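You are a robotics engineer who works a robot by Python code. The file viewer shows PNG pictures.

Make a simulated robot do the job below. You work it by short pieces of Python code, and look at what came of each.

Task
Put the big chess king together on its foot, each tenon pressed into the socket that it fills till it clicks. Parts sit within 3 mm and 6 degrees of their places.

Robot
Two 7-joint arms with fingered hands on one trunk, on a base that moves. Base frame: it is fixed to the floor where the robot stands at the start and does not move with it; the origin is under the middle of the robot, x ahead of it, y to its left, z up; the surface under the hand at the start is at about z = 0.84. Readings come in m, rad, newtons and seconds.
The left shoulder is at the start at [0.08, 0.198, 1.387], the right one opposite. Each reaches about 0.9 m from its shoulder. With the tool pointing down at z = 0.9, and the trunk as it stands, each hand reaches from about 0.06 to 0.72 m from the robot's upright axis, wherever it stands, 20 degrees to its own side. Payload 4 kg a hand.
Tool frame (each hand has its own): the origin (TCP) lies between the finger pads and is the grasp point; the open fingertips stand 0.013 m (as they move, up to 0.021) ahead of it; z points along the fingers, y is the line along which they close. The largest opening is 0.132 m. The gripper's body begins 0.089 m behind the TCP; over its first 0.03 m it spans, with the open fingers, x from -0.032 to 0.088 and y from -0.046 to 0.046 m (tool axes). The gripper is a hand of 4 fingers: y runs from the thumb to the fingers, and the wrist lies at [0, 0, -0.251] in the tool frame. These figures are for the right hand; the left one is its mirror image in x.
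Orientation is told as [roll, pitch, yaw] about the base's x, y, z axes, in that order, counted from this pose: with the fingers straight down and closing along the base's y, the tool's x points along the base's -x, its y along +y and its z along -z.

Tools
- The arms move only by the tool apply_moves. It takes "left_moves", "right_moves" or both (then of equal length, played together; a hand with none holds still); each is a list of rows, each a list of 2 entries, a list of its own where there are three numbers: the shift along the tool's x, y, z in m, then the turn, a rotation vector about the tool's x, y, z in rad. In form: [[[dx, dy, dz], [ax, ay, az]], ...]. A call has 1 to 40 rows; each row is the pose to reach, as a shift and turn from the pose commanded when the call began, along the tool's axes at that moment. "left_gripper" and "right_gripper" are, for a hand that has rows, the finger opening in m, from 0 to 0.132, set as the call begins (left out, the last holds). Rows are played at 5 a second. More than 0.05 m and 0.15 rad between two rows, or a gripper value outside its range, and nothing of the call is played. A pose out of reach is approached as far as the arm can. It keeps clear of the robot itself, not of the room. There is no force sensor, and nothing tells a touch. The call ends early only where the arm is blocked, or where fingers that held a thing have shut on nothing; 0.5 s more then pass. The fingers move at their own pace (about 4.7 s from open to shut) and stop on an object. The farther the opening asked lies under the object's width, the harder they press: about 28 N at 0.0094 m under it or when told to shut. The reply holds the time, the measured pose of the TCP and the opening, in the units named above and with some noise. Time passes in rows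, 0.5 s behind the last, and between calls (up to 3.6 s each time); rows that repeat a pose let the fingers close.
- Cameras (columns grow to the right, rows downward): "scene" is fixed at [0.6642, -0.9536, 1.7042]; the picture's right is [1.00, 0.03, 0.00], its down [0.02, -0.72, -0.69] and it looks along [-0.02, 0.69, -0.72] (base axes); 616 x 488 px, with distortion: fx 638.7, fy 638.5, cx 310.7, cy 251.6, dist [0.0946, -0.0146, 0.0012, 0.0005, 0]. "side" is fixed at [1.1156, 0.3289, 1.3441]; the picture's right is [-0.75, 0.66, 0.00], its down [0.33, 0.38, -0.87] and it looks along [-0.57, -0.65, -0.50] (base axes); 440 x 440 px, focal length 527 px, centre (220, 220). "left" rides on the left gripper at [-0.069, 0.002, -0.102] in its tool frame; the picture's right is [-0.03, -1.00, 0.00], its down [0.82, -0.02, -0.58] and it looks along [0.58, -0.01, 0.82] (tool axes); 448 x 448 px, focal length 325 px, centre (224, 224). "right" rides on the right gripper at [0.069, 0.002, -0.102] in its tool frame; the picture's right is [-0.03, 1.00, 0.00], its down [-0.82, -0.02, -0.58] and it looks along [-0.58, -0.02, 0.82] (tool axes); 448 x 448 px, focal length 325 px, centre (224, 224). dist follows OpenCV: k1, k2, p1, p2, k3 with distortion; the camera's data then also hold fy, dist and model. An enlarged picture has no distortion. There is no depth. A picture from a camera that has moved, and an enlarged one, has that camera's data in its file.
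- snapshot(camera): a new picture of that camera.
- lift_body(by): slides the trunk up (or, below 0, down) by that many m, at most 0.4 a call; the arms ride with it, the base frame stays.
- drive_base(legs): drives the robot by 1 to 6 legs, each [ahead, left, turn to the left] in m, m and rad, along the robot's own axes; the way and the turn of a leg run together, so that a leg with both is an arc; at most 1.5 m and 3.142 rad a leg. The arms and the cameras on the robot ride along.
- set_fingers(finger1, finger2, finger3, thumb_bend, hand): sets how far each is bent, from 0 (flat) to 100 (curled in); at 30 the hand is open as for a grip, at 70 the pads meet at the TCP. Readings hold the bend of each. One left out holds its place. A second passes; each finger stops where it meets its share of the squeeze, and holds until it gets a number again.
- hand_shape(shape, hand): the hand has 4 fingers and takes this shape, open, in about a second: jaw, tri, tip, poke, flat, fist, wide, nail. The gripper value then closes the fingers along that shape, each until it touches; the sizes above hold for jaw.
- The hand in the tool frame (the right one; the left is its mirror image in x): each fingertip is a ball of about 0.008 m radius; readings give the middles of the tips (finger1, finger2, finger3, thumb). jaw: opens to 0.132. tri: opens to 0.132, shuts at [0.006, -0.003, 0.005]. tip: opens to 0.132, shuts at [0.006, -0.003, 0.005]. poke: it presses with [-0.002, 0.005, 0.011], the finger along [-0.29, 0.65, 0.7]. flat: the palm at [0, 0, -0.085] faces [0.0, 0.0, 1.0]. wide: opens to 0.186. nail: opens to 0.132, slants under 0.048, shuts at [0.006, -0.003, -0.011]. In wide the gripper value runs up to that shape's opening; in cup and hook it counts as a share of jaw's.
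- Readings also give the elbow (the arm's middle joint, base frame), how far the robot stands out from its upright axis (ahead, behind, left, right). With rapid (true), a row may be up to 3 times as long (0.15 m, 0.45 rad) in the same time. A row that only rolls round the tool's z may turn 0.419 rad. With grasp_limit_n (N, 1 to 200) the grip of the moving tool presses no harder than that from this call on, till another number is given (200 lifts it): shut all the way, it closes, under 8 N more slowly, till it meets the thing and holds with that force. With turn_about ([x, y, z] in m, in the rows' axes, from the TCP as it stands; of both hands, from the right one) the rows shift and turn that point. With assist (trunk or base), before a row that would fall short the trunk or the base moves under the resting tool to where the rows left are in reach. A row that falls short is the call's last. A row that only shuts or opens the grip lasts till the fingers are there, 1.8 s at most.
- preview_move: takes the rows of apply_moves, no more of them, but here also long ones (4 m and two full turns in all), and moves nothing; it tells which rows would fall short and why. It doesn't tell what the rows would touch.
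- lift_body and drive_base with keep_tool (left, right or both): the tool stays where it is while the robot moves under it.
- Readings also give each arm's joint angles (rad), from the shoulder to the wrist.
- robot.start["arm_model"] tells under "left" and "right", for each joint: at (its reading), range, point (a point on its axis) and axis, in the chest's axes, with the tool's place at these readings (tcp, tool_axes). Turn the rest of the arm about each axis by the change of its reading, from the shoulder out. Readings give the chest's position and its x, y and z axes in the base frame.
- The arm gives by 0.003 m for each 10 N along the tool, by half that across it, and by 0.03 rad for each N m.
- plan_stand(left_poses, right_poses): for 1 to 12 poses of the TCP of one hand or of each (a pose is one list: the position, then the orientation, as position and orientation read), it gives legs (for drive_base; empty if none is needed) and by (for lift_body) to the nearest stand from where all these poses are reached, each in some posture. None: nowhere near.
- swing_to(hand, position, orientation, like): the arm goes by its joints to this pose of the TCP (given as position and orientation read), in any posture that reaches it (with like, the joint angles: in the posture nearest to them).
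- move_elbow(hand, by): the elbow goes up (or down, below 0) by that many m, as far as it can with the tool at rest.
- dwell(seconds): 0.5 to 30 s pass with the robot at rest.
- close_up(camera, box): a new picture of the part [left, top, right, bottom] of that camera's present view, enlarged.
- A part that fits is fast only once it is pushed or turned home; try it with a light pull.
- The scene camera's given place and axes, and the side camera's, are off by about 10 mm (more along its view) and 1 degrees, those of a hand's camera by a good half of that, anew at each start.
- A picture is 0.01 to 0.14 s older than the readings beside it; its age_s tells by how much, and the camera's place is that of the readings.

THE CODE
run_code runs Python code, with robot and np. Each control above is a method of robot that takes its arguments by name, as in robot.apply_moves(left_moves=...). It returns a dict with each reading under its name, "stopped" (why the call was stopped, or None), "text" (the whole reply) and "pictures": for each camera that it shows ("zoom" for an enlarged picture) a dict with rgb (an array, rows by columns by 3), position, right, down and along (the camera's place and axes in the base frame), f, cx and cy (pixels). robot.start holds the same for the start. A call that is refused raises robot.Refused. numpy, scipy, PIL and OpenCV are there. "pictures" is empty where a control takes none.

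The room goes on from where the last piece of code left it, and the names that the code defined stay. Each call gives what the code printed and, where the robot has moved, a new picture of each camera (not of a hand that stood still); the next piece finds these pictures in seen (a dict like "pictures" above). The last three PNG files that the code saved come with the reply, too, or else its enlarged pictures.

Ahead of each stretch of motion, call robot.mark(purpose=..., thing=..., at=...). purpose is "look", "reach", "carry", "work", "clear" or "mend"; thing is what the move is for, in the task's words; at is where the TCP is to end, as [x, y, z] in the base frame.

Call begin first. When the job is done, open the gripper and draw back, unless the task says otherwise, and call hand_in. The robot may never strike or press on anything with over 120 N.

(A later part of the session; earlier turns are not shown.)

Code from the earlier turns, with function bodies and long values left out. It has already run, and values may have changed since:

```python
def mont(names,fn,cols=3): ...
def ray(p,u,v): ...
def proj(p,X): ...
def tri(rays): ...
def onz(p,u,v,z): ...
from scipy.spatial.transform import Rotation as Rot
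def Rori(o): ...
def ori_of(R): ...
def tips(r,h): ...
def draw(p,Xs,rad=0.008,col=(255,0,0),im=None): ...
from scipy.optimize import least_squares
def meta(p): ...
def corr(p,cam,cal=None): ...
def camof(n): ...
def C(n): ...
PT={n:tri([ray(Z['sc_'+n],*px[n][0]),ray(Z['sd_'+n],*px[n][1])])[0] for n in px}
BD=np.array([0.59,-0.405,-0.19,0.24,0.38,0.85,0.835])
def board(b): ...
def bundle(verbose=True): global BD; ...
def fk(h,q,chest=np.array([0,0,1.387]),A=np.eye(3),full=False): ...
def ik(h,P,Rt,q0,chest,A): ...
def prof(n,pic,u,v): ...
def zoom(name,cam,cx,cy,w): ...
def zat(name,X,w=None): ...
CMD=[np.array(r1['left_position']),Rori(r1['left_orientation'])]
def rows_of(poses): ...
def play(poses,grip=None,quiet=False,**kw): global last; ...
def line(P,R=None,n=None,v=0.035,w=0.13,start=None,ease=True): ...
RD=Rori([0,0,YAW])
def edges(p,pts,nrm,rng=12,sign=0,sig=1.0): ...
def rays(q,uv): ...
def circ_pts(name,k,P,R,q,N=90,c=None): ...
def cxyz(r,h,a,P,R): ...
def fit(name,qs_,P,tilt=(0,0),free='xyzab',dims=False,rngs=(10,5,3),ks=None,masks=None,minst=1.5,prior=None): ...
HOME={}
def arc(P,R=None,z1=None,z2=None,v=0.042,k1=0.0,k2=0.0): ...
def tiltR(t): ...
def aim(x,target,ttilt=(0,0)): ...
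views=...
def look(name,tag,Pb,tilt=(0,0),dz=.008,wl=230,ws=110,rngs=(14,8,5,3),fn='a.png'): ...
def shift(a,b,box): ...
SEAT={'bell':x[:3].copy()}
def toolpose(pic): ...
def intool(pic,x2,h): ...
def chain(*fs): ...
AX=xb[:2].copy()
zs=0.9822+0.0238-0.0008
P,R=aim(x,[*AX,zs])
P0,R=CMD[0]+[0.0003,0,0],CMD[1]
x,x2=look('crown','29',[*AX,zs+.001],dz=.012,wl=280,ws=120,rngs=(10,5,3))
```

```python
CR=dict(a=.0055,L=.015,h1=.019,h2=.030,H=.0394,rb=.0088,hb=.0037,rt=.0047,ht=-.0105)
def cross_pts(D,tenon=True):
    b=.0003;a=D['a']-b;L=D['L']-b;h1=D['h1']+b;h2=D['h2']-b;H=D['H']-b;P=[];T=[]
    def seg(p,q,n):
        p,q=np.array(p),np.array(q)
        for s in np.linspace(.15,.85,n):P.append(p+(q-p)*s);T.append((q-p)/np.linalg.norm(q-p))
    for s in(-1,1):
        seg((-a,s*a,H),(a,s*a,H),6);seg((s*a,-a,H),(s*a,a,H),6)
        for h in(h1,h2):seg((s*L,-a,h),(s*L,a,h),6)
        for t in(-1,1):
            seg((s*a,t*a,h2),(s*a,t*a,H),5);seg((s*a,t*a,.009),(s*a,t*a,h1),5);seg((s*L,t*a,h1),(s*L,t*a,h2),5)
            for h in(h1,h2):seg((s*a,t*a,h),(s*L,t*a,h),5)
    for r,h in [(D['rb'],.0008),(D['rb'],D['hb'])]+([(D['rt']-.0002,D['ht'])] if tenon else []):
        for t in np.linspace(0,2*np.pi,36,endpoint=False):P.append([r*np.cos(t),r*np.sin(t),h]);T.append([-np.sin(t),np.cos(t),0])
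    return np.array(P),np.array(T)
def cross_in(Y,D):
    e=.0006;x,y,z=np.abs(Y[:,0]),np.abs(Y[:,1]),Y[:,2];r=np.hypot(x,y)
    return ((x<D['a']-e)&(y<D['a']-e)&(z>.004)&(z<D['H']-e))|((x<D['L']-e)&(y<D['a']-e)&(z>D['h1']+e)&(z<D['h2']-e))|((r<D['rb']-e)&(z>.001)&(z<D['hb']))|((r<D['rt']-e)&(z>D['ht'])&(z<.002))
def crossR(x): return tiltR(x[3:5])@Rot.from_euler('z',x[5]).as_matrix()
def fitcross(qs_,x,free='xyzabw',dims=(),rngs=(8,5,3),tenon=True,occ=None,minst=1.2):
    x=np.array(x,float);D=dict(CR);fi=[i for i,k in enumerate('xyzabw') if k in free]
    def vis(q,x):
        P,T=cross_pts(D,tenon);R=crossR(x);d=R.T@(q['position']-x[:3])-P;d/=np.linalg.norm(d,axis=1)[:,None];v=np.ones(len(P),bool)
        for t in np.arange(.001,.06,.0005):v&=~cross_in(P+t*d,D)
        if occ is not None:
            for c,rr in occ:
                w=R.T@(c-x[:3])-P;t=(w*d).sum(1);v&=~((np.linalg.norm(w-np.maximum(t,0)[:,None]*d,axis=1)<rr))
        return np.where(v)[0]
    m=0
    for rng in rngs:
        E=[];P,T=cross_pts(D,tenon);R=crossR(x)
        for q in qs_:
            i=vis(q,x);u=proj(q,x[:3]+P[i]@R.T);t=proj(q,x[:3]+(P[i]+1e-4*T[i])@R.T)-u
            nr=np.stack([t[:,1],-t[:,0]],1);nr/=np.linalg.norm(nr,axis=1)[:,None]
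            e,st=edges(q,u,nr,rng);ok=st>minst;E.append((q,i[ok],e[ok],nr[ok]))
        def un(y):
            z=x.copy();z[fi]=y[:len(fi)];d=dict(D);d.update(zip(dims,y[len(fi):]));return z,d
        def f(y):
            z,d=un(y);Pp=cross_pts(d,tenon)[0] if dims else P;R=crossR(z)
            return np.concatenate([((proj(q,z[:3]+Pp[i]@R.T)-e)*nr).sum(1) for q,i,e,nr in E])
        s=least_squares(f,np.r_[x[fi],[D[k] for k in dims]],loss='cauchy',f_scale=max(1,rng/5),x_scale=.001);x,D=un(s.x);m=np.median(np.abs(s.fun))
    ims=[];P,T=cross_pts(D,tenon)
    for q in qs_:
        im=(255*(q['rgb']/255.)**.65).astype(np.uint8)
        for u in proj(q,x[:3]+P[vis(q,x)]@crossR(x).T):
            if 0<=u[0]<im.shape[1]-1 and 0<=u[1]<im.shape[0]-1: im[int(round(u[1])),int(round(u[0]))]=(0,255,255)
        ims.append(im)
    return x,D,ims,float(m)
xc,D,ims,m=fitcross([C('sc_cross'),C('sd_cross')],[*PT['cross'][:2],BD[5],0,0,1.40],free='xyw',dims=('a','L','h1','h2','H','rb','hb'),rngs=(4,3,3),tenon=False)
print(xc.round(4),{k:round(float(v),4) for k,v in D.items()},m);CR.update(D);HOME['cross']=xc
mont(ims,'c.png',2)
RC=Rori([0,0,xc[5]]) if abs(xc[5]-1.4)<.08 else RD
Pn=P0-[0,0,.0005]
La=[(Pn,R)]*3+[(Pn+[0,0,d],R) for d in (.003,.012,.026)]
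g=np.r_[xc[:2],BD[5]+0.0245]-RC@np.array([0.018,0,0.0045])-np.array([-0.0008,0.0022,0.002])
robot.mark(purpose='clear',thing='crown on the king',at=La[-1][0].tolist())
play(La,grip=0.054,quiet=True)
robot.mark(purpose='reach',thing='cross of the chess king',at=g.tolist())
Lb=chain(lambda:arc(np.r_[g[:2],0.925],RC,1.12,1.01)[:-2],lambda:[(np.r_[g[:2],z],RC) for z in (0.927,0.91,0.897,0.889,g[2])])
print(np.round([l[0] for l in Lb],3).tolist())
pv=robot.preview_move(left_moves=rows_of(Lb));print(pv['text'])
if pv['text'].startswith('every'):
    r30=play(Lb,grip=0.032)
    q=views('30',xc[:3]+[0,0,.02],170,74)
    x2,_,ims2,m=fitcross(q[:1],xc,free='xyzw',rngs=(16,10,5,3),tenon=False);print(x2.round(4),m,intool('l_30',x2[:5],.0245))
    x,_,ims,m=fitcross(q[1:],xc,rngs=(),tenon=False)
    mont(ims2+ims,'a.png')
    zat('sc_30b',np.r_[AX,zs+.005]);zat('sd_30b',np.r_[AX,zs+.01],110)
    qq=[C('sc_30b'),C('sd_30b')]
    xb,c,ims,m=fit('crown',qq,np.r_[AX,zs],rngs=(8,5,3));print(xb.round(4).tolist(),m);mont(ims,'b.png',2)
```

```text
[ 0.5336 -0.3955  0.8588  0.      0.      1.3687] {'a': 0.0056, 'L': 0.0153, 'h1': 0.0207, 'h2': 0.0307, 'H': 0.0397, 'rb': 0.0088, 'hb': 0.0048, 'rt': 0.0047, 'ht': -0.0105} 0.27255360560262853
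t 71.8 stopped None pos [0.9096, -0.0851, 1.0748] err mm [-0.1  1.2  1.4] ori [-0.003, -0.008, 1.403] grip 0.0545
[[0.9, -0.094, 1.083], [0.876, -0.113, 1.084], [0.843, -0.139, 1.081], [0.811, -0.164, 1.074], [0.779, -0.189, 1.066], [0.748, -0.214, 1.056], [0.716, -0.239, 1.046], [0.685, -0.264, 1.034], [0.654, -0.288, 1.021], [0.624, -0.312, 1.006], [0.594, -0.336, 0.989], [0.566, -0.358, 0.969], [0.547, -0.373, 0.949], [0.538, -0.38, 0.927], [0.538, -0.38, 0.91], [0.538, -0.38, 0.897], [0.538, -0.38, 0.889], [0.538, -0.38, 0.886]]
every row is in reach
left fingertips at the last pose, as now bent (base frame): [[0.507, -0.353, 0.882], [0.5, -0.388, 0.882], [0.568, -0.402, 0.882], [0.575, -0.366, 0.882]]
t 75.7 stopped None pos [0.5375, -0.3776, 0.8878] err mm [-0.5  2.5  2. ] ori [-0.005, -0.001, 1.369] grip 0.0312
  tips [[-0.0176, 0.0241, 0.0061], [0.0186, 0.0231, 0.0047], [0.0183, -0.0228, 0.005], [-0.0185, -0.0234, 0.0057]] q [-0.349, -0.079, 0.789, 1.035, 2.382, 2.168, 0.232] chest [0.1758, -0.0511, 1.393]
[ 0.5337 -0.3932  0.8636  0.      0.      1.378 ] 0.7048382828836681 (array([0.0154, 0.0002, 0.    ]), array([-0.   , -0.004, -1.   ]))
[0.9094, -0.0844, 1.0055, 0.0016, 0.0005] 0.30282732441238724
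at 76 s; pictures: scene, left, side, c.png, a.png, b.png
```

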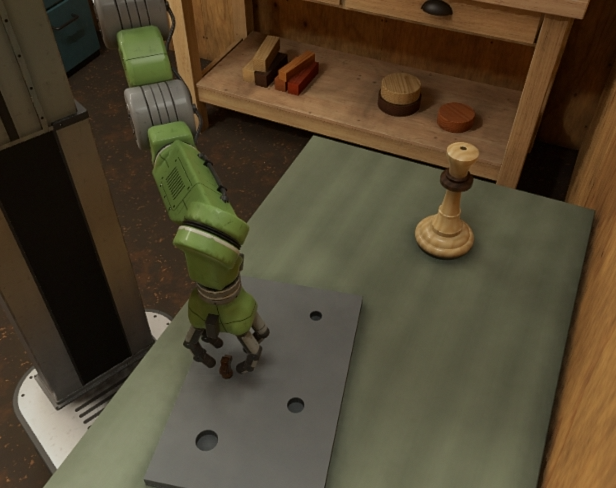

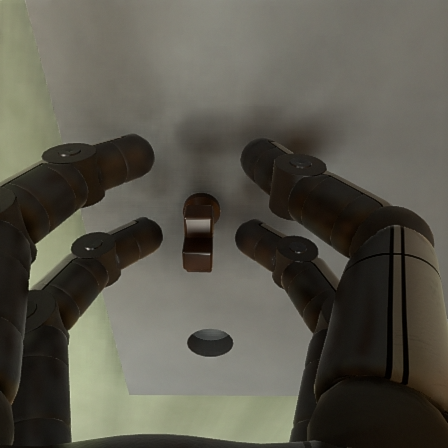

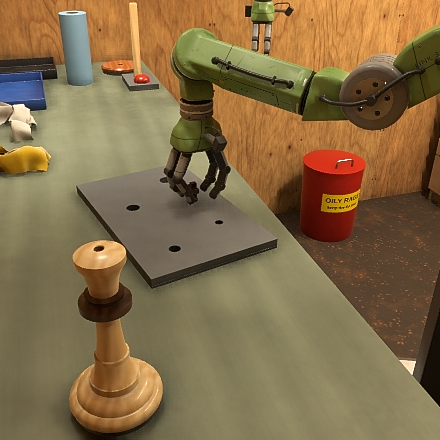

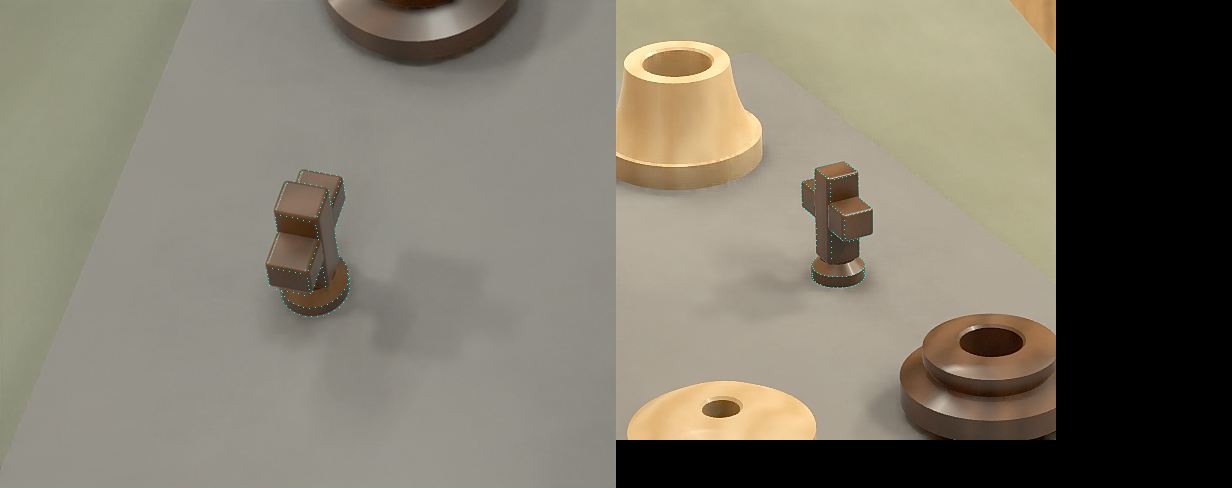

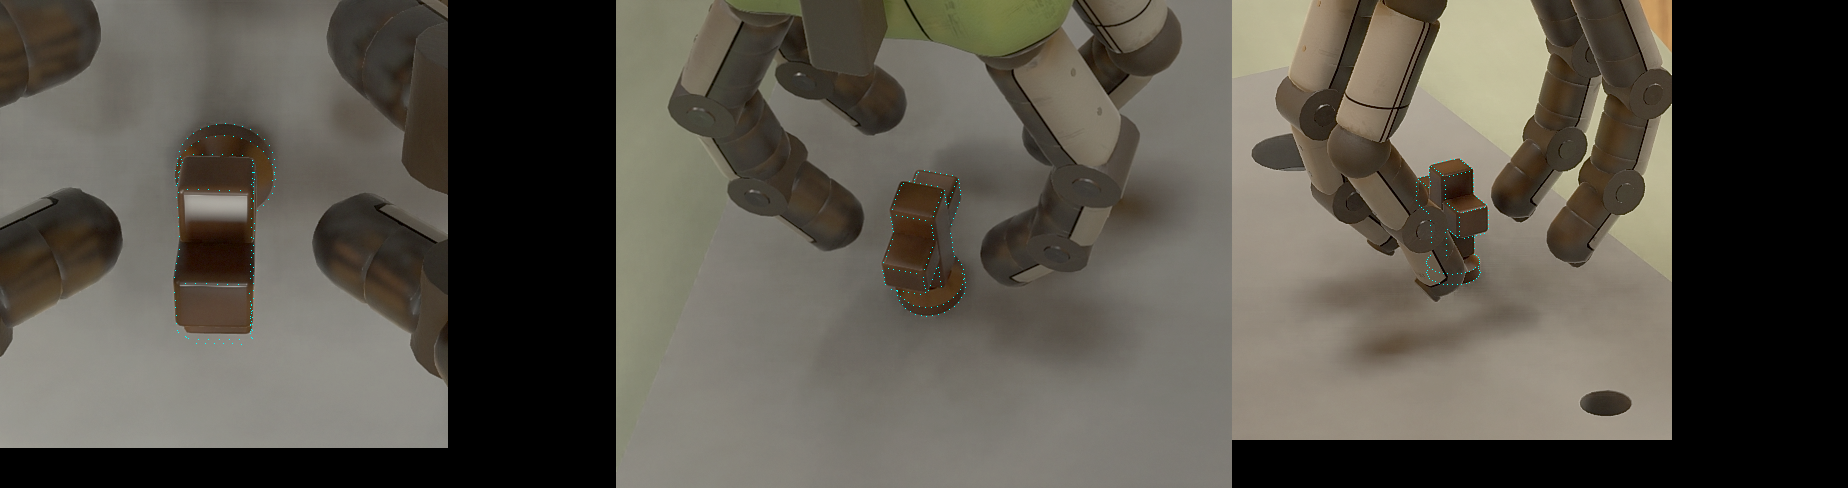

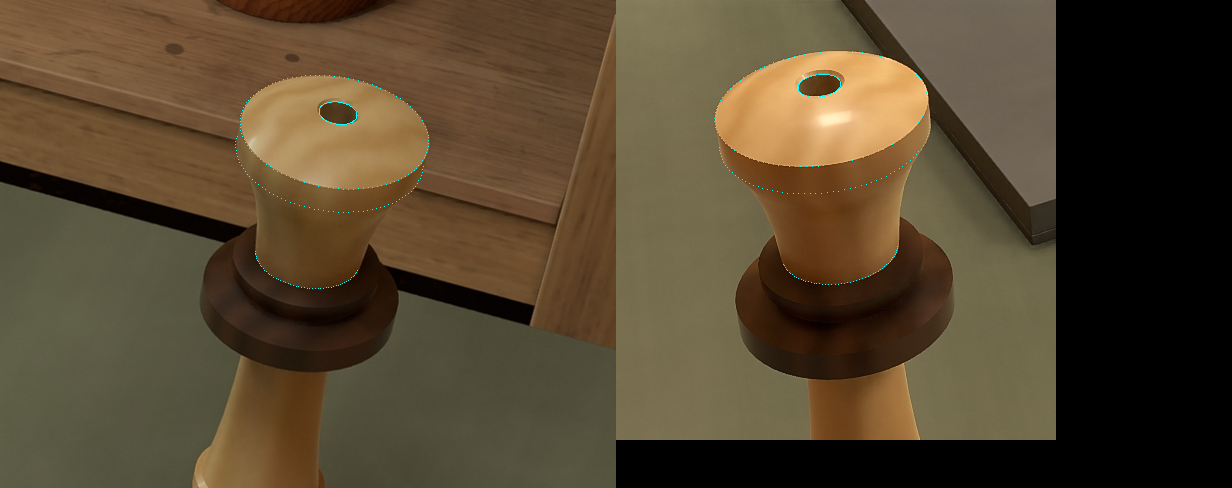

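```python
SEAT['crown']=xb.copy();AX=xb[:2]+xb[3:]*.051
Xm,e=tri([ray(C('sc_30'),306,237),ray(C('l_30'),218,240.5)]);print('pinch point rel. cross',(Xm-xc[:3]).round(4),e)
r31=play([tuple(CMD)],grip=0.0,grasp_limit_n=28)
def occs(r):
    o=[];Rt=Rori(r['left_orientation'])
    for t,tt in zip(tips(r,'left'),r['left_fingertips']):
        d=Rt@np.array([0,np.sign(tt[1])*.75,-.66])
        o+=[(t+d*s,.0085) for s in np.arange(0,.05,.006)]
    return o
q=views('31',xc[:3]+[0,0,.02],170,74)
x,_,ims,m=fitcross(q[1:],xc,rngs=(8,5,3),tenon=False,occ=occs(r31));print(x.round(4),m)
x2,_,ims2,m=fitcross(q[:1],x,free='xyw',rngs=(10,5,3),tenon=False,occ=occs(r31));print(x2.round(4),m,intool('l_31',x2[:5],.0245))
mont(ims2+ims,'a.png')
```

```text
pinch point rel. cross [-0.0005 -0.0003  0.0238] [np.float64(0.00040683549861051434), np.float64(0.0004068354986104674)]
t 77.4 stopped None pos [0.5374, -0.3775, 0.888] err mm [-0.6  2.6  2.2] ori [-0.005, 0.001, 1.367] grip 0.0029
  tips [[-0.0184, 0.0051, 0.0053], [0.0175, 0.0131, 0.0051], [0.018, -0.0117, 0.0065], [-0.0191, -0.0086, 0.0056]] q [-0.349, -0.08, 0.791, 1.037, 2.382, 2.168, 0.232] chest [0.1758, -0.0511, 1.393]
[ 5.3260e-01 -3.9560e-01  8.5910e-01 -2.0000e-04  3.0400e-02  1.3768e+00] 0.5938497309305739
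[ 5.3190e-01 -3.9570e-01  8.5910e-01 -2.0000e-04  3.0400e-02  1.3707e+00] 0.6735268048769315 (array([0.0175, 0.0015, 0.0048]), array([-0.029,  0.002, -1.   ]))
at 77 s; pictures: scene, left, side, a.png
```

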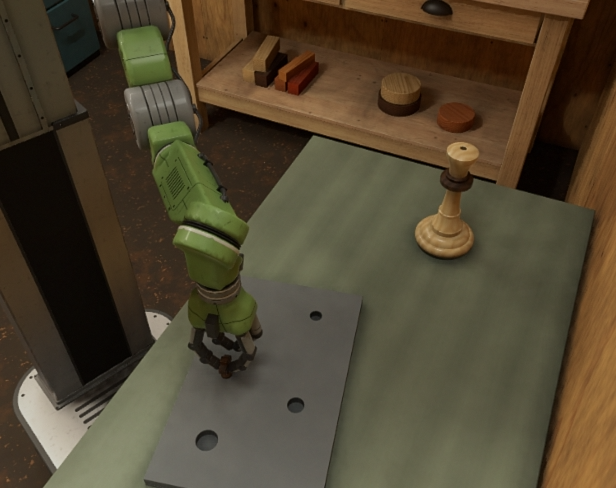

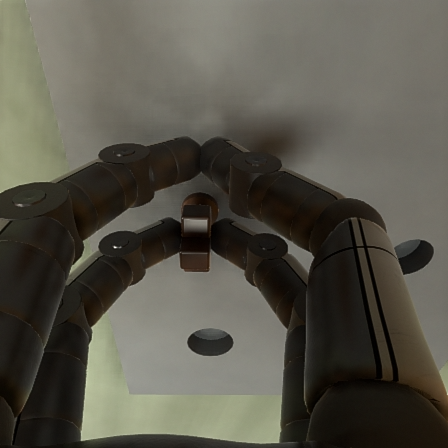

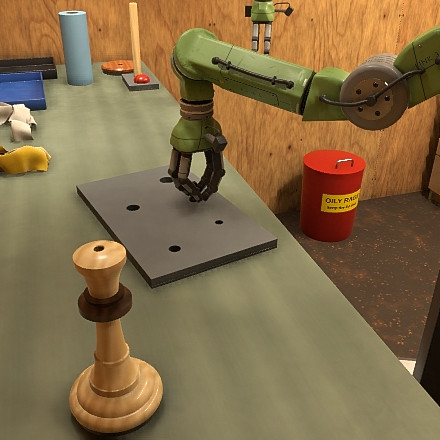

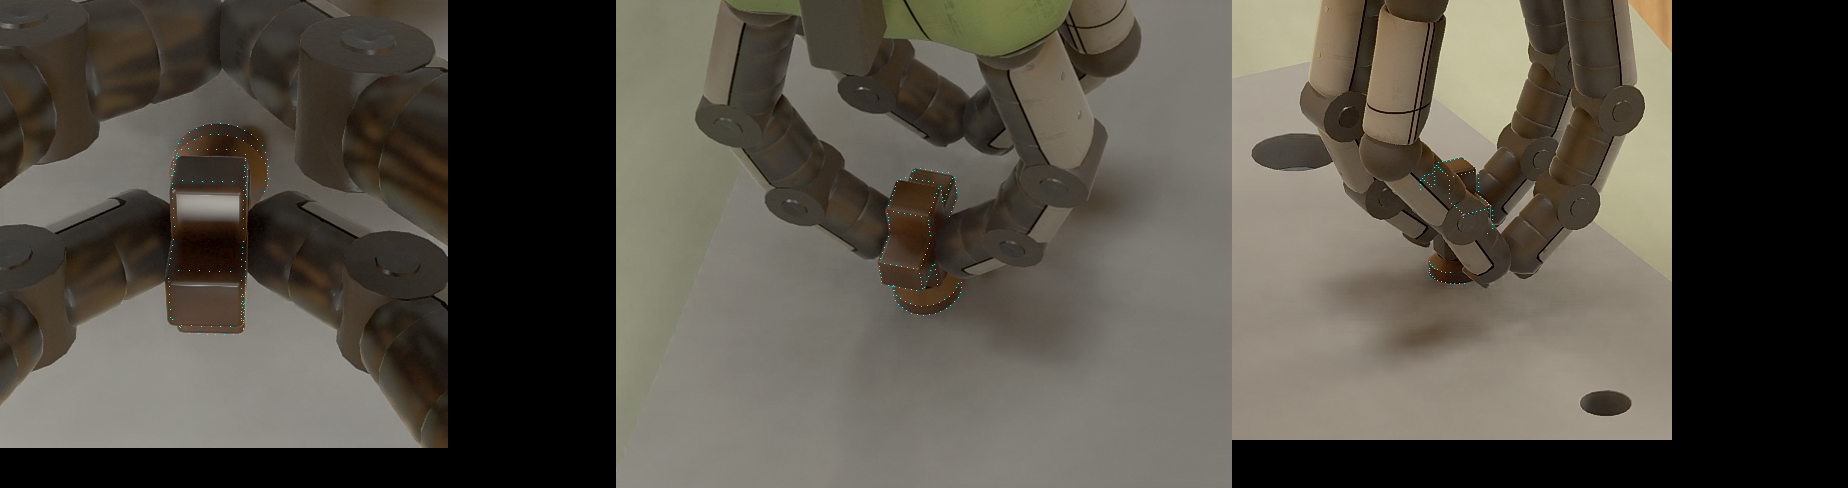

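```python
zs=1.0055+0.0517-0.0008
robot.mark(purpose='carry',thing='cross of the chess king',at=[AX[0],AX[1]+0.016,zs+.05])
P0=CMD[0].copy()
r32=play([(P0+[0,0,d],RC) for d in (.003,.009,.017,.032,.052,.063)])
Pc=np.r_[0.5327,-0.3954,BD[5]+.063]
q=views('32',Pc+[0,0,.018],170,74)
x,_,ims,m=fitcross(q[1:],np.r_[Pc,0,0,1.37],rngs=(8,5,3),occ=occs(r32));print(x.round(4).tolist(),m)
x2,_,ims2,m=fitcross(q[:1],x,free='xyw',rngs=(10,5,3),occ=occs(r32));print(x2.round(4).tolist(),m,intool('l_32',x2[:5],.0245))
mont(ims2+ims,'a.png')
```

```text
t 79.0 stopped None pos [0.5347, -0.3764, 0.9495] err mm [-3.3  3.7  0.7] ori [-0.004, 0.001, 1.369] grip 0.0032
  tips [[-0.0184, 0.0051, 0.0053], [0.0175, 0.0131, 0.0051], [0.018, -0.0117, 0.0065], [-0.0191, -0.0071, 0.004]] q [-0.351, -0.134, 0.979, 1.038, 2.229, 2.402, 0.08] chest [0.1756, -0.0509, 1.393]
[0.532, -0.3947, 0.9203, -0.01, 0.004, 1.3675] 0.6680722465766424
[0.5319, -0.3961, 0.9203, -0.01, 0.004, 1.3303] 0.9911361055631913 (array([ 0.0192, -0.0013,  0.0055]), array([ 0.001,  0.005, -1.   ]))
at 79 s; pictures: scene, left, side, a.png
```

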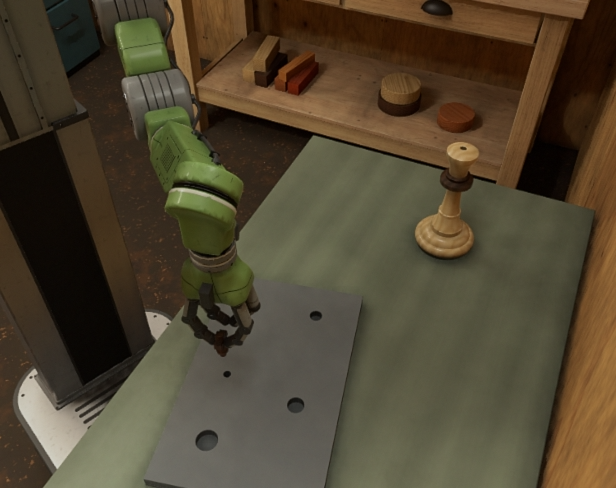

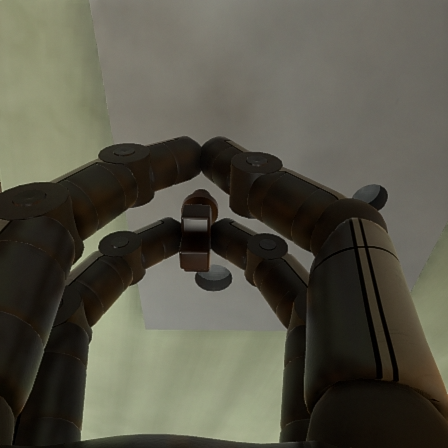

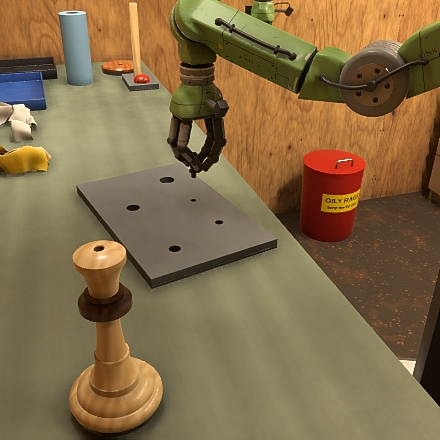

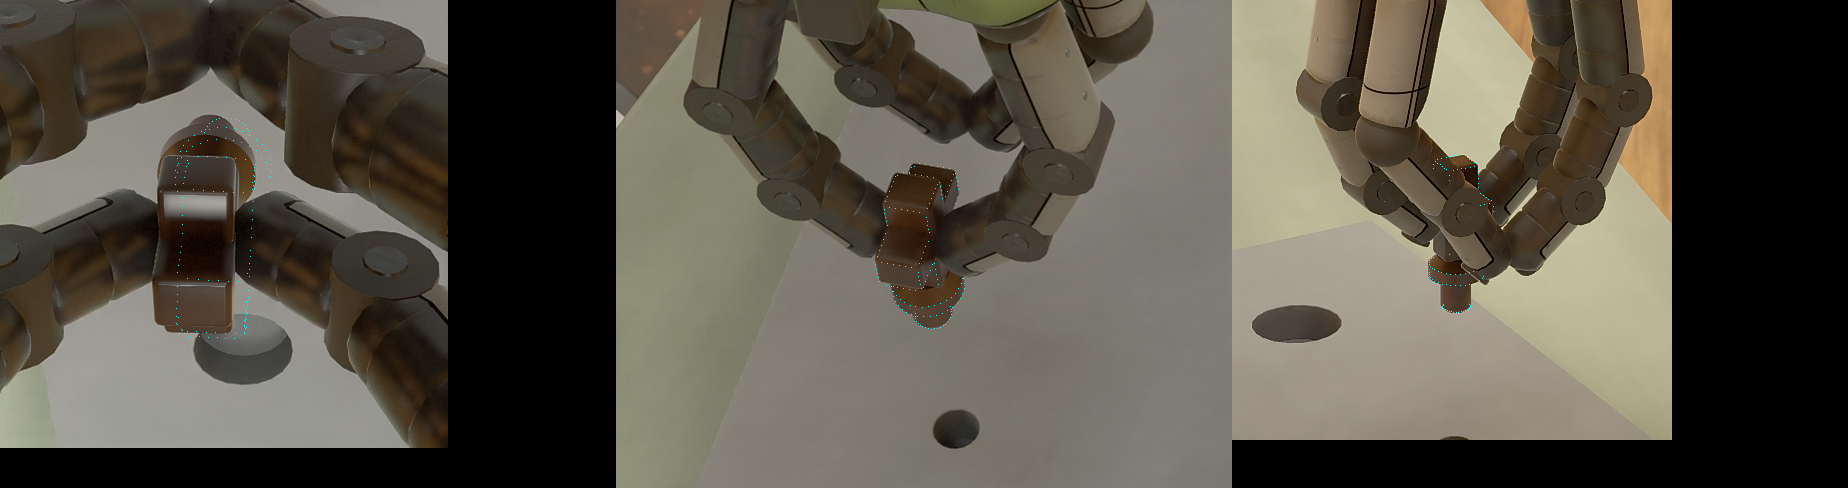

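```python
dR=Rot.from_euler('z',0.45).as_matrix()
Pt=np.r_[AX,zs+.023]+dR@(CMD[0]-x[:3]+[-.001,.003,0])-[-.001,.003,0];R=dR@CMD[1]
robot.mark(purpose='carry',thing='cross of the chess king',at=Pt.tolist())
L=arc(Pt,R,1.04,1.165,k1=.12)
print(np.round([l[0] for l in L],3).tolist())
pv=robot.preview_move(left_moves=rows_of(L));print(pv['text'])
def lookc(tag,x0,r,rngs=(12,8,5,3),tenon=True,at=None):
    q=views(tag,np.array(x0[:3] if at is None else at)+[0,0,.004],200,80)
    x,_,ims,m=fitcross(q[1:],x0,free='xyz',rngs=rngs[:2],occ=occs(r),tenon=tenon)
    x,_,ims,m=fitcross(q[1:],x,rngs=rngs[2:],occ=occs(r),tenon=tenon);print('cross',x.round(4).tolist(),m)
    mont([(255*(q[0]['rgb']/255.)**.65).astype(np.uint8)]+ims,'a.png');return x,q
if pv['text'].startswith('every'):
    r33=play(L)
    x,q=lookc('33',np.r_[AX,zs+.022,0,0,1.82],r33)
```

```text
[[0.545, -0.374, 0.961], [0.562, -0.36, 0.98], [0.588, -0.338, 1.001], [0.614, -0.316, 1.02], [0.641, -0.293, 1.036], [0.669, -0.27, 1.051], [0.697, -0.247, 1.065], [0.725, -0.223, 1.078], [0.753, -0.199, 1.09], [0.782, -0.175, 1.1], [0.811, -0.15, 1.109], [0.841, -0.125, 1.117], [0.87, -0.1, 1.122], [0.893, -0.082, 1.121], [0.905, -0.071, 1.115], [0.907, -0.069, 1.108]]
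every row is in reach
left fingertips at the last pose, as now bent (base frame): [[0.897, -0.05, 1.104], [0.898, -0.087, 1.104], [0.921, -0.081, 1.103], [0.909, -0.046, 1.105]]
t 82.6 stopped None pos [0.9057, -0.0633, 1.1085] err mm [-1.6  6.   0.6] ori [0.0, 0.002, 1.819] grip 0.0032
  tips [[-0.0184, 0.0051, 0.0053], [0.0175, 0.0131, 0.0051], [0.018, -0.0117, 0.0065], [-0.0191, -0.0071, 0.004]] q [0.679, 0.436, 1.166, 0.346, 2.133, 2.536, -0.602] chest [0.1777, -0.0499, 1.3926]
cross [0.91, -0.0837, 1.0798, -0.007, -0.0052, 1.8106] 0.5779494599487898
at 83 s; pictures: scene, left, side, a.png
```

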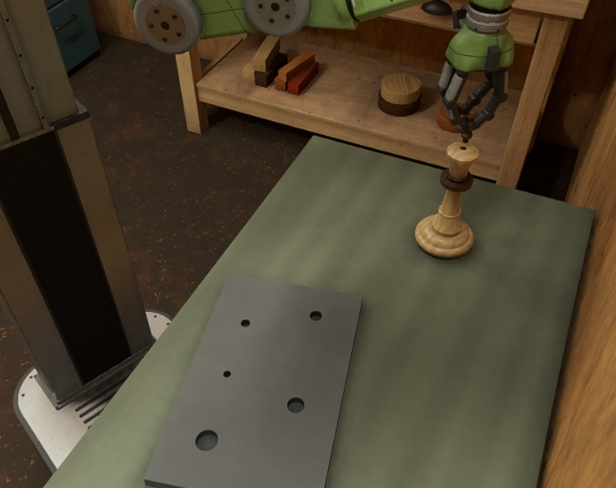

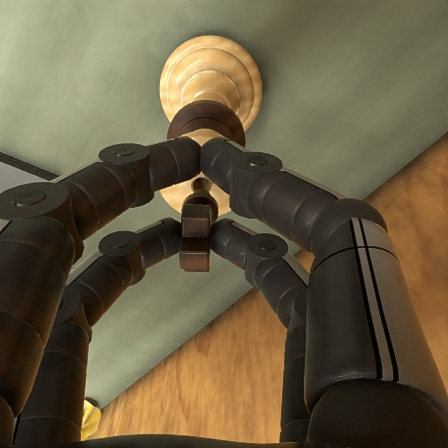

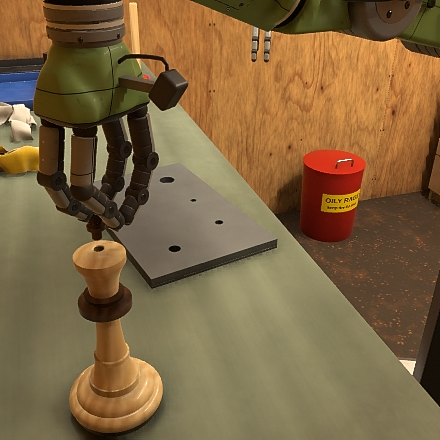

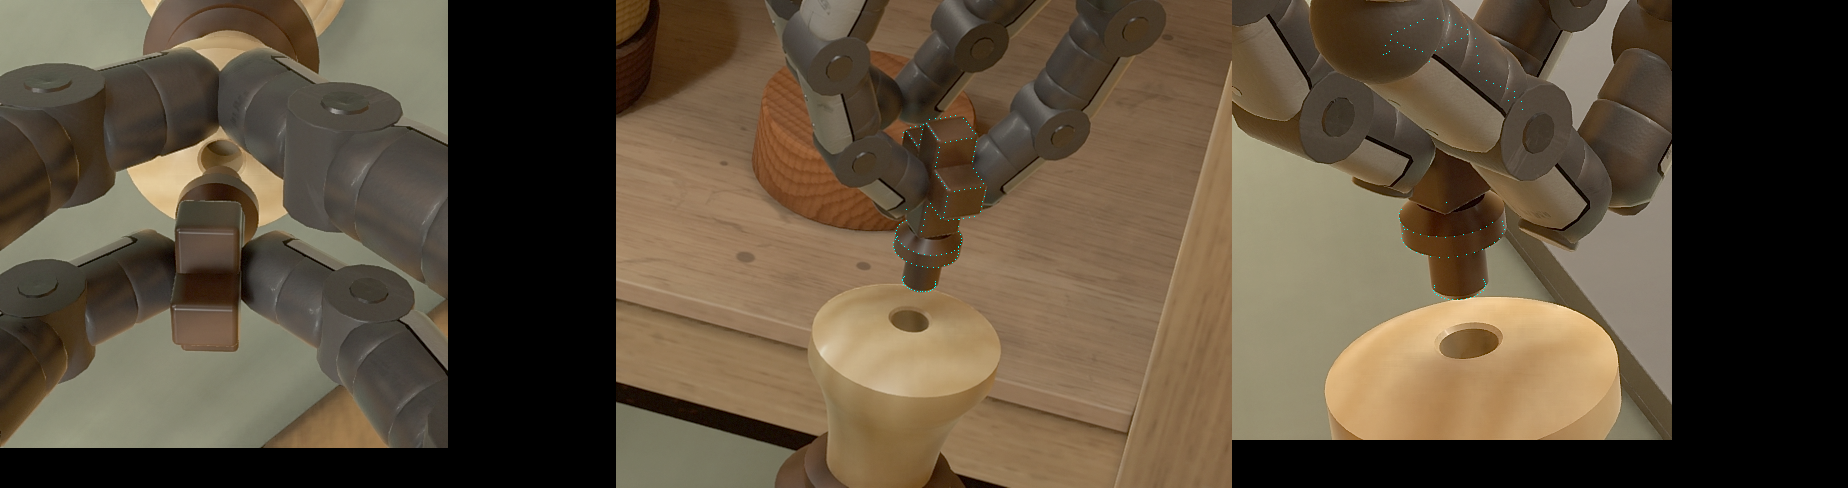

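```python
xx=x[:5].copy();xx[3:]*=.5
P,R=aim(xx,[*AX,zs])
robot.mark(purpose='work',thing='tenon of the cross into the socket of the crown',at=P.tolist())
r34=play([(P+[0,0,d],R) for d in (.019,.015,.012,.009,.006,.003,0)])
AT=np.r_[AX,zs]
x,q=lookc('34',np.r_[AX,zs+.001,0,0,1.81],r34,tenon=False,at=AT)
print('crown',fit('crown',q[1:],SEAT['crown'][:3],rngs=(8,5,3),ks=[[0,1,2],[1,2]])[0].round(4).tolist())
```

```text
t 84.9 stopped None pos [0.9056, -0.0674, 1.0862] err mm [-1.3  2.6  1.7] ori [-0.002, 0.002, 1.819] grip 0.0032
  tips [[-0.0184, 0.0051, 0.0053], [0.0175, 0.0131, 0.0051], [0.018, -0.0117, 0.0065], [-0.0191, -0.0071, 0.004]] q [0.675, 0.408, 1.108, 0.407, 2.175, 2.484, -0.557] chest [0.1775, -0.0498, 1.3926]
cross [0.9097, -0.0851, 1.0574, -0.002, -0.0286, 1.8067] 0.6291519098885348
crown [0.9095, -0.0845, 1.0055, -0.0009, -0.0024]
at 85 s; pictures: scene, left, side, a.png
```

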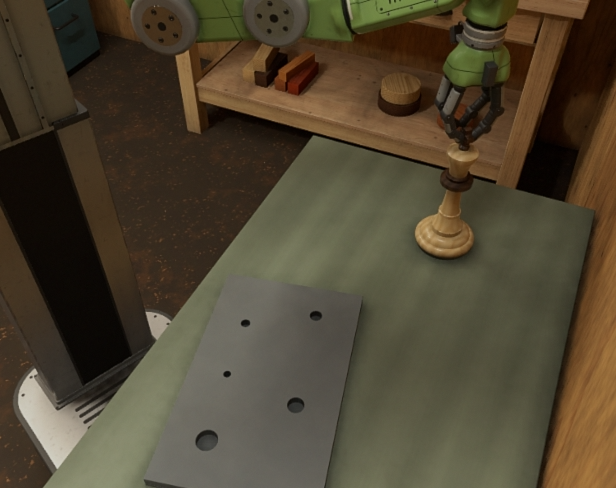

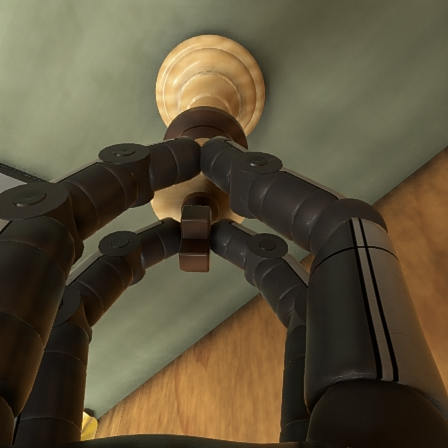

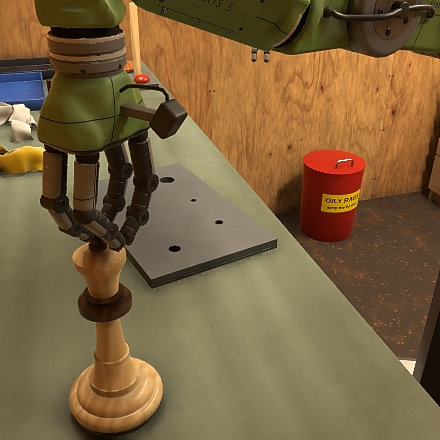

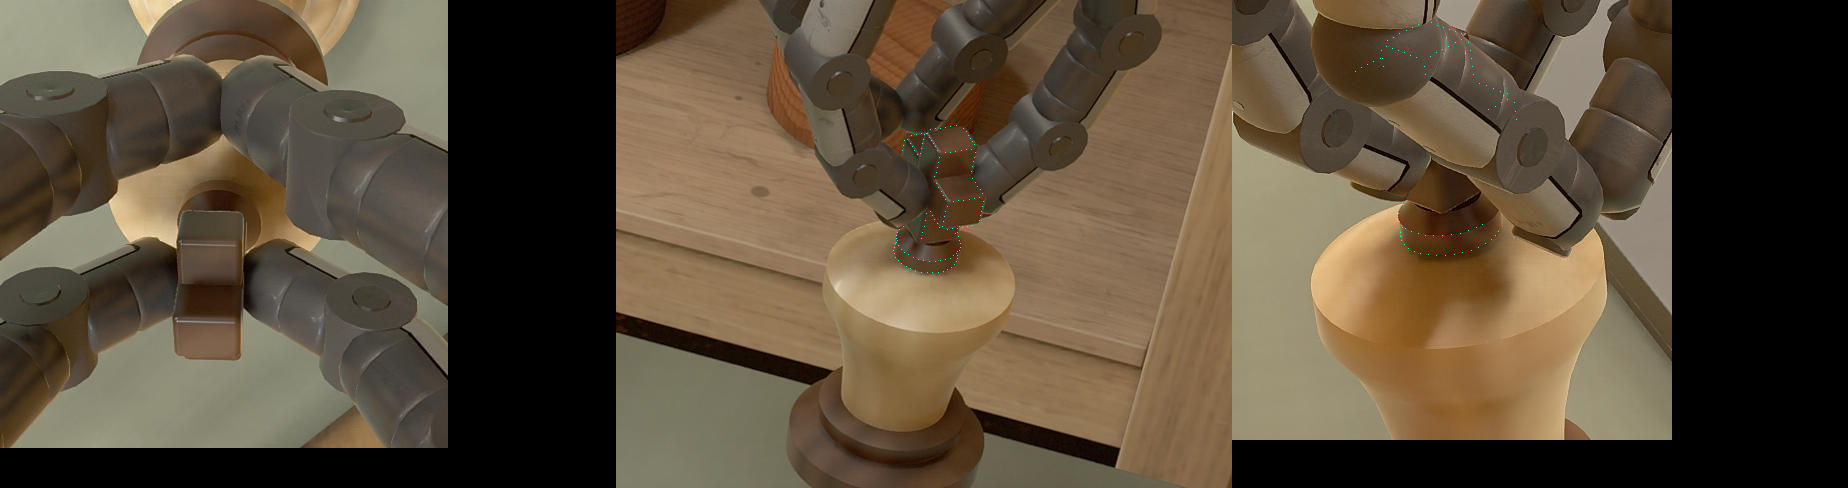

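```python
P0,R=CMD[0]+[-0.0002,0.001,0],CMD[1]
r35=play([(P0-[0,0,d],R) for d in (.0015,.0035,.0055,.007)])
x,q=lookc('35',np.r_[AX,zs,0,0,1.81],r35,tenon=False,at=AT,rngs=(8,6,4,3))
print('crown',fit('crown',q[1:],SEAT['crown'][:3],rngs=(8,5,3),ks=[[0,1,2],[1,2]])[0].round(4).tolist())
```

```text
t 85.9 stopped None pos [0.9066, -0.066, 1.0788] err mm [-0.1  3.   1.3] ori [-0.002, 0.004, 1.819] grip 0.0034
  tips [[-0.0184, 0.0051, 0.0053], [0.0175, 0.0131, 0.0051], [0.0179, -0.0108, 0.005], [-0.0191, -0.0071, 0.004]] q [0.677, 0.391, 1.1, 0.426, 2.187, 2.47, -0.548] chest [0.1779, -0.05, 1.3926]
cross [0.9092, -0.0848, 1.0567, -0.0132, -0.0015, 1.8152] 0.5411224926691065
crown [0.9093, -0.0843, 1.0055, -0.0061, -0.0009]
at 86 s; pictures: scene, left, side, a.png
```

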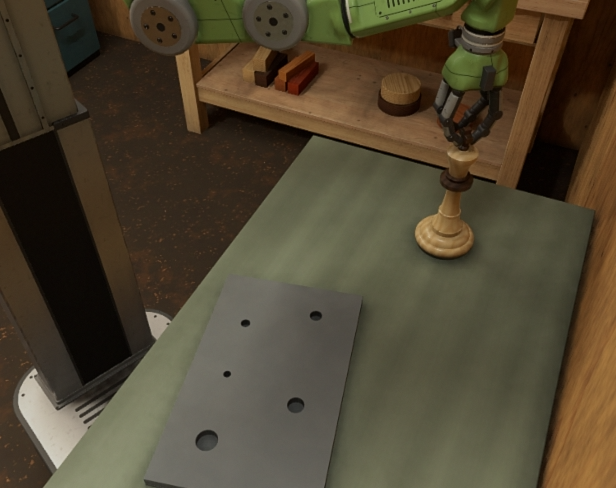

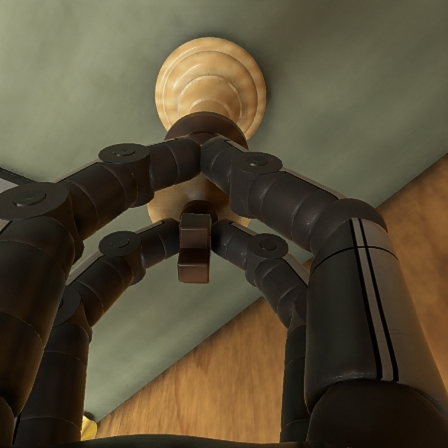

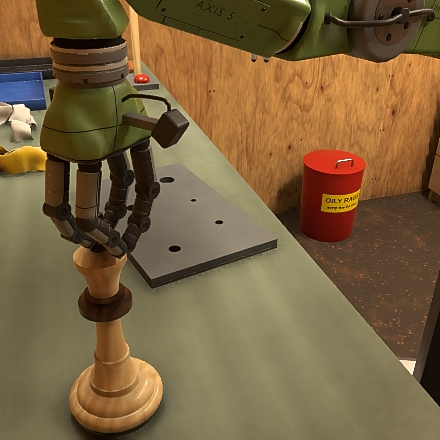

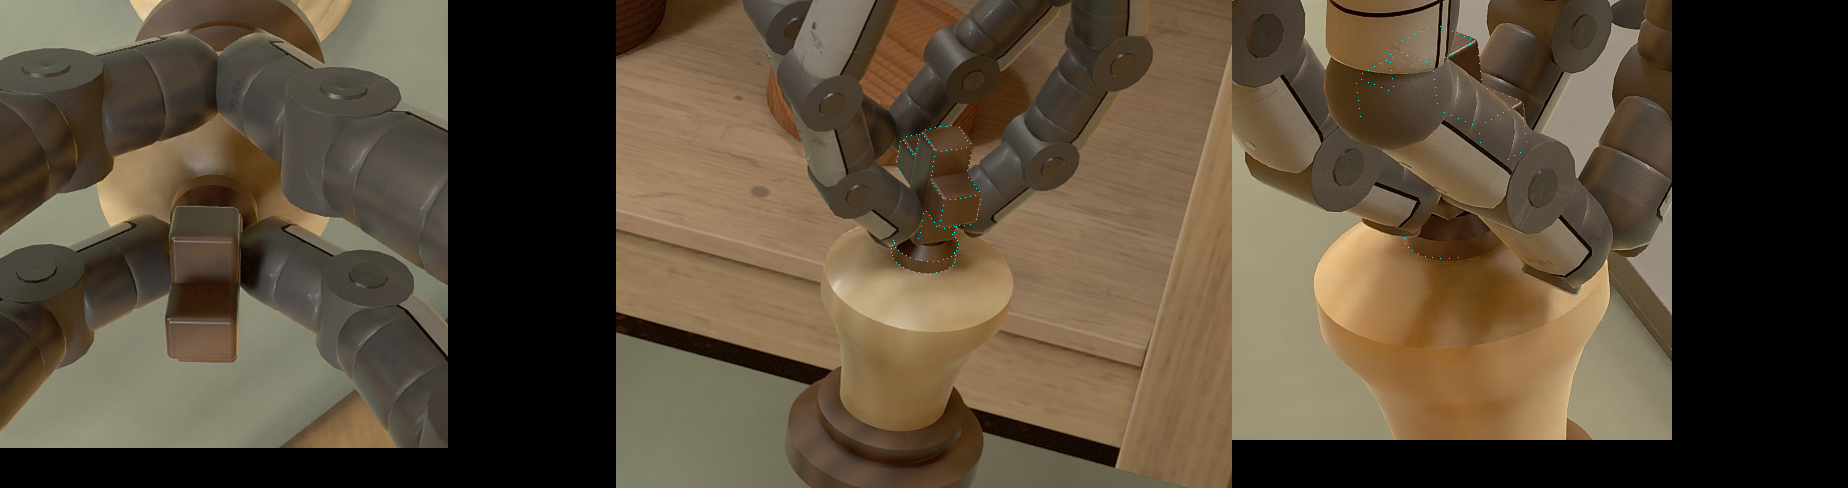

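```python
P1=CMD[0]+[0.0004,0,0]
robot.mark(purpose='work',thing='press the cross home in the crown',at=(P1-[0,0,.009]).tolist())
r36=play([(P1-[0,0,d],R) for d in (.002,.0045,.007,.009)])
x,q=lookc('36',np.r_[AX,zs,0,0,1.81],r36,tenon=False,at=AT,rngs=(8,6,4,3))
print('crown',fit('crown',q[1:],SEAT['crown'][:3],rngs=(8,5,3),ks=[[0,1,2],[1,2]])[0].round(4).tolist())
for t in ('33','34','35','36'):print(toolpose('l_'+t)[0].round(4))
```

```text
t 87.2 stopped None pos [0.9068, -0.0659, 1.0723] err mm [-0.3  3.1  3.8] ori [0.002, 0.004, 1.819] grip 0.0038
  tips [[-0.0184, 0.0051, 0.0053], [0.0175, 0.0131, 0.0051], [0.0184, -0.0107, 0.0059], [-0.0191, -0.0071, 0.004]] q [0.677, 0.401, 1.068, 0.436, 2.203, 2.449, -0.532] chest [0.177, -0.0502, 1.3938]
cross [0.9099, -0.0846, 1.0565, -0.0104, 0.0033, 1.8082] 0.4782582958993907
crown [0.9096, -0.0841, 1.0054, -0.0049, -0.0025]
[ 0.9043 -0.0638  1.1093]
[ 0.9054 -0.0662  1.0863]
[ 0.9039 -0.0651  1.0797]
[ 0.905  -0.0659  1.073 ]
at 87 s; pictures: scene, left, side, a.png
```

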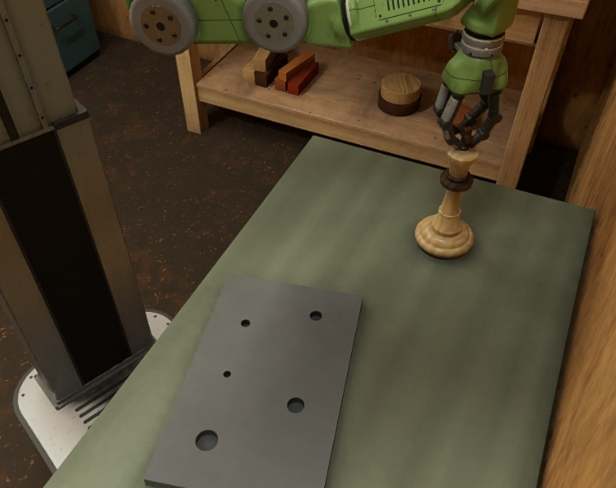

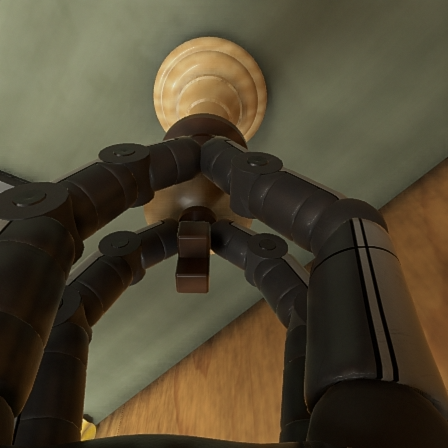

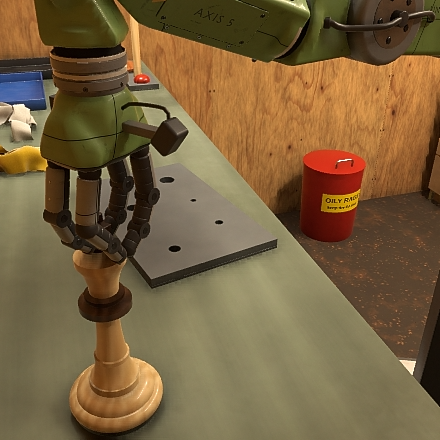

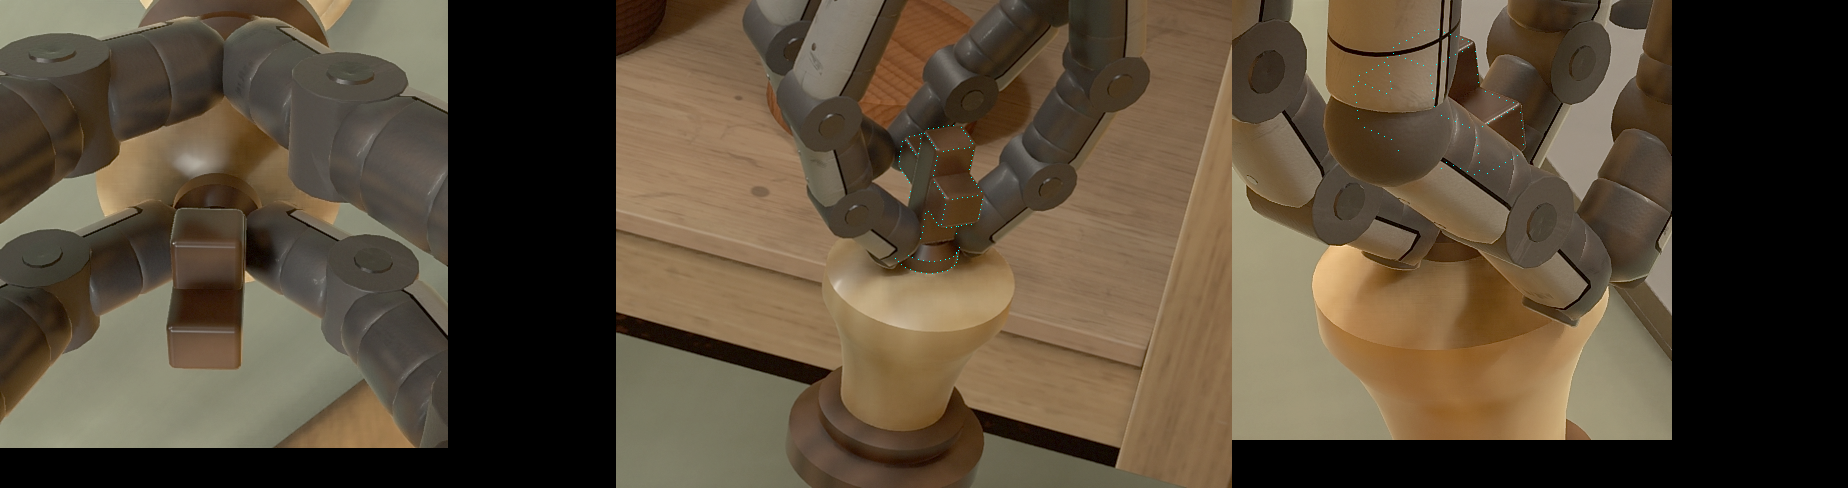

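```python
P2=CMD[0].copy()
r37=play([(P2-[0,0,d],R) for d in (.002,.0042)])
x,q=lookc('37',np.r_[AX,zs,0,0,1.81],r37,tenon=False,at=AT,rngs=(8,6,4,3))
print('crown',fit('crown',q[1:],SEAT['crown'][:3],rngs=(8,5,3),ks=[[0,1,2],[1,2]])[0].round(4).tolist())
print(toolpose('l_37')[0].round(4))
```

```text
t 87.7 stopped None pos [0.9056, -0.0665, 1.0715] err mm [-1.5  2.5  7.2] ori [-0.001, 0.007, 1.818] grip 0.0039
  tips [[-0.0184, 0.0051, 0.0053], [0.0175, 0.0131, 0.0051], [0.0183, -0.0114, 0.0054], [-0.0191, -0.0071, 0.004]] q [0.679, 0.394, 1.068, 0.443, 2.208, 2.445, -0.531] chest [0.1755, -0.0506, 1.3935]
cross [0.9094, -0.0847, 1.0566, -0.0103, 0.0032, 1.8111] 0.5491797375244316
crown [0.9094, -0.0841, 1.0054, -0.0061, -0.0025]
[ 0.9043 -0.0654  1.0724]
at 88 s; pictures: scene, side, a.png
```

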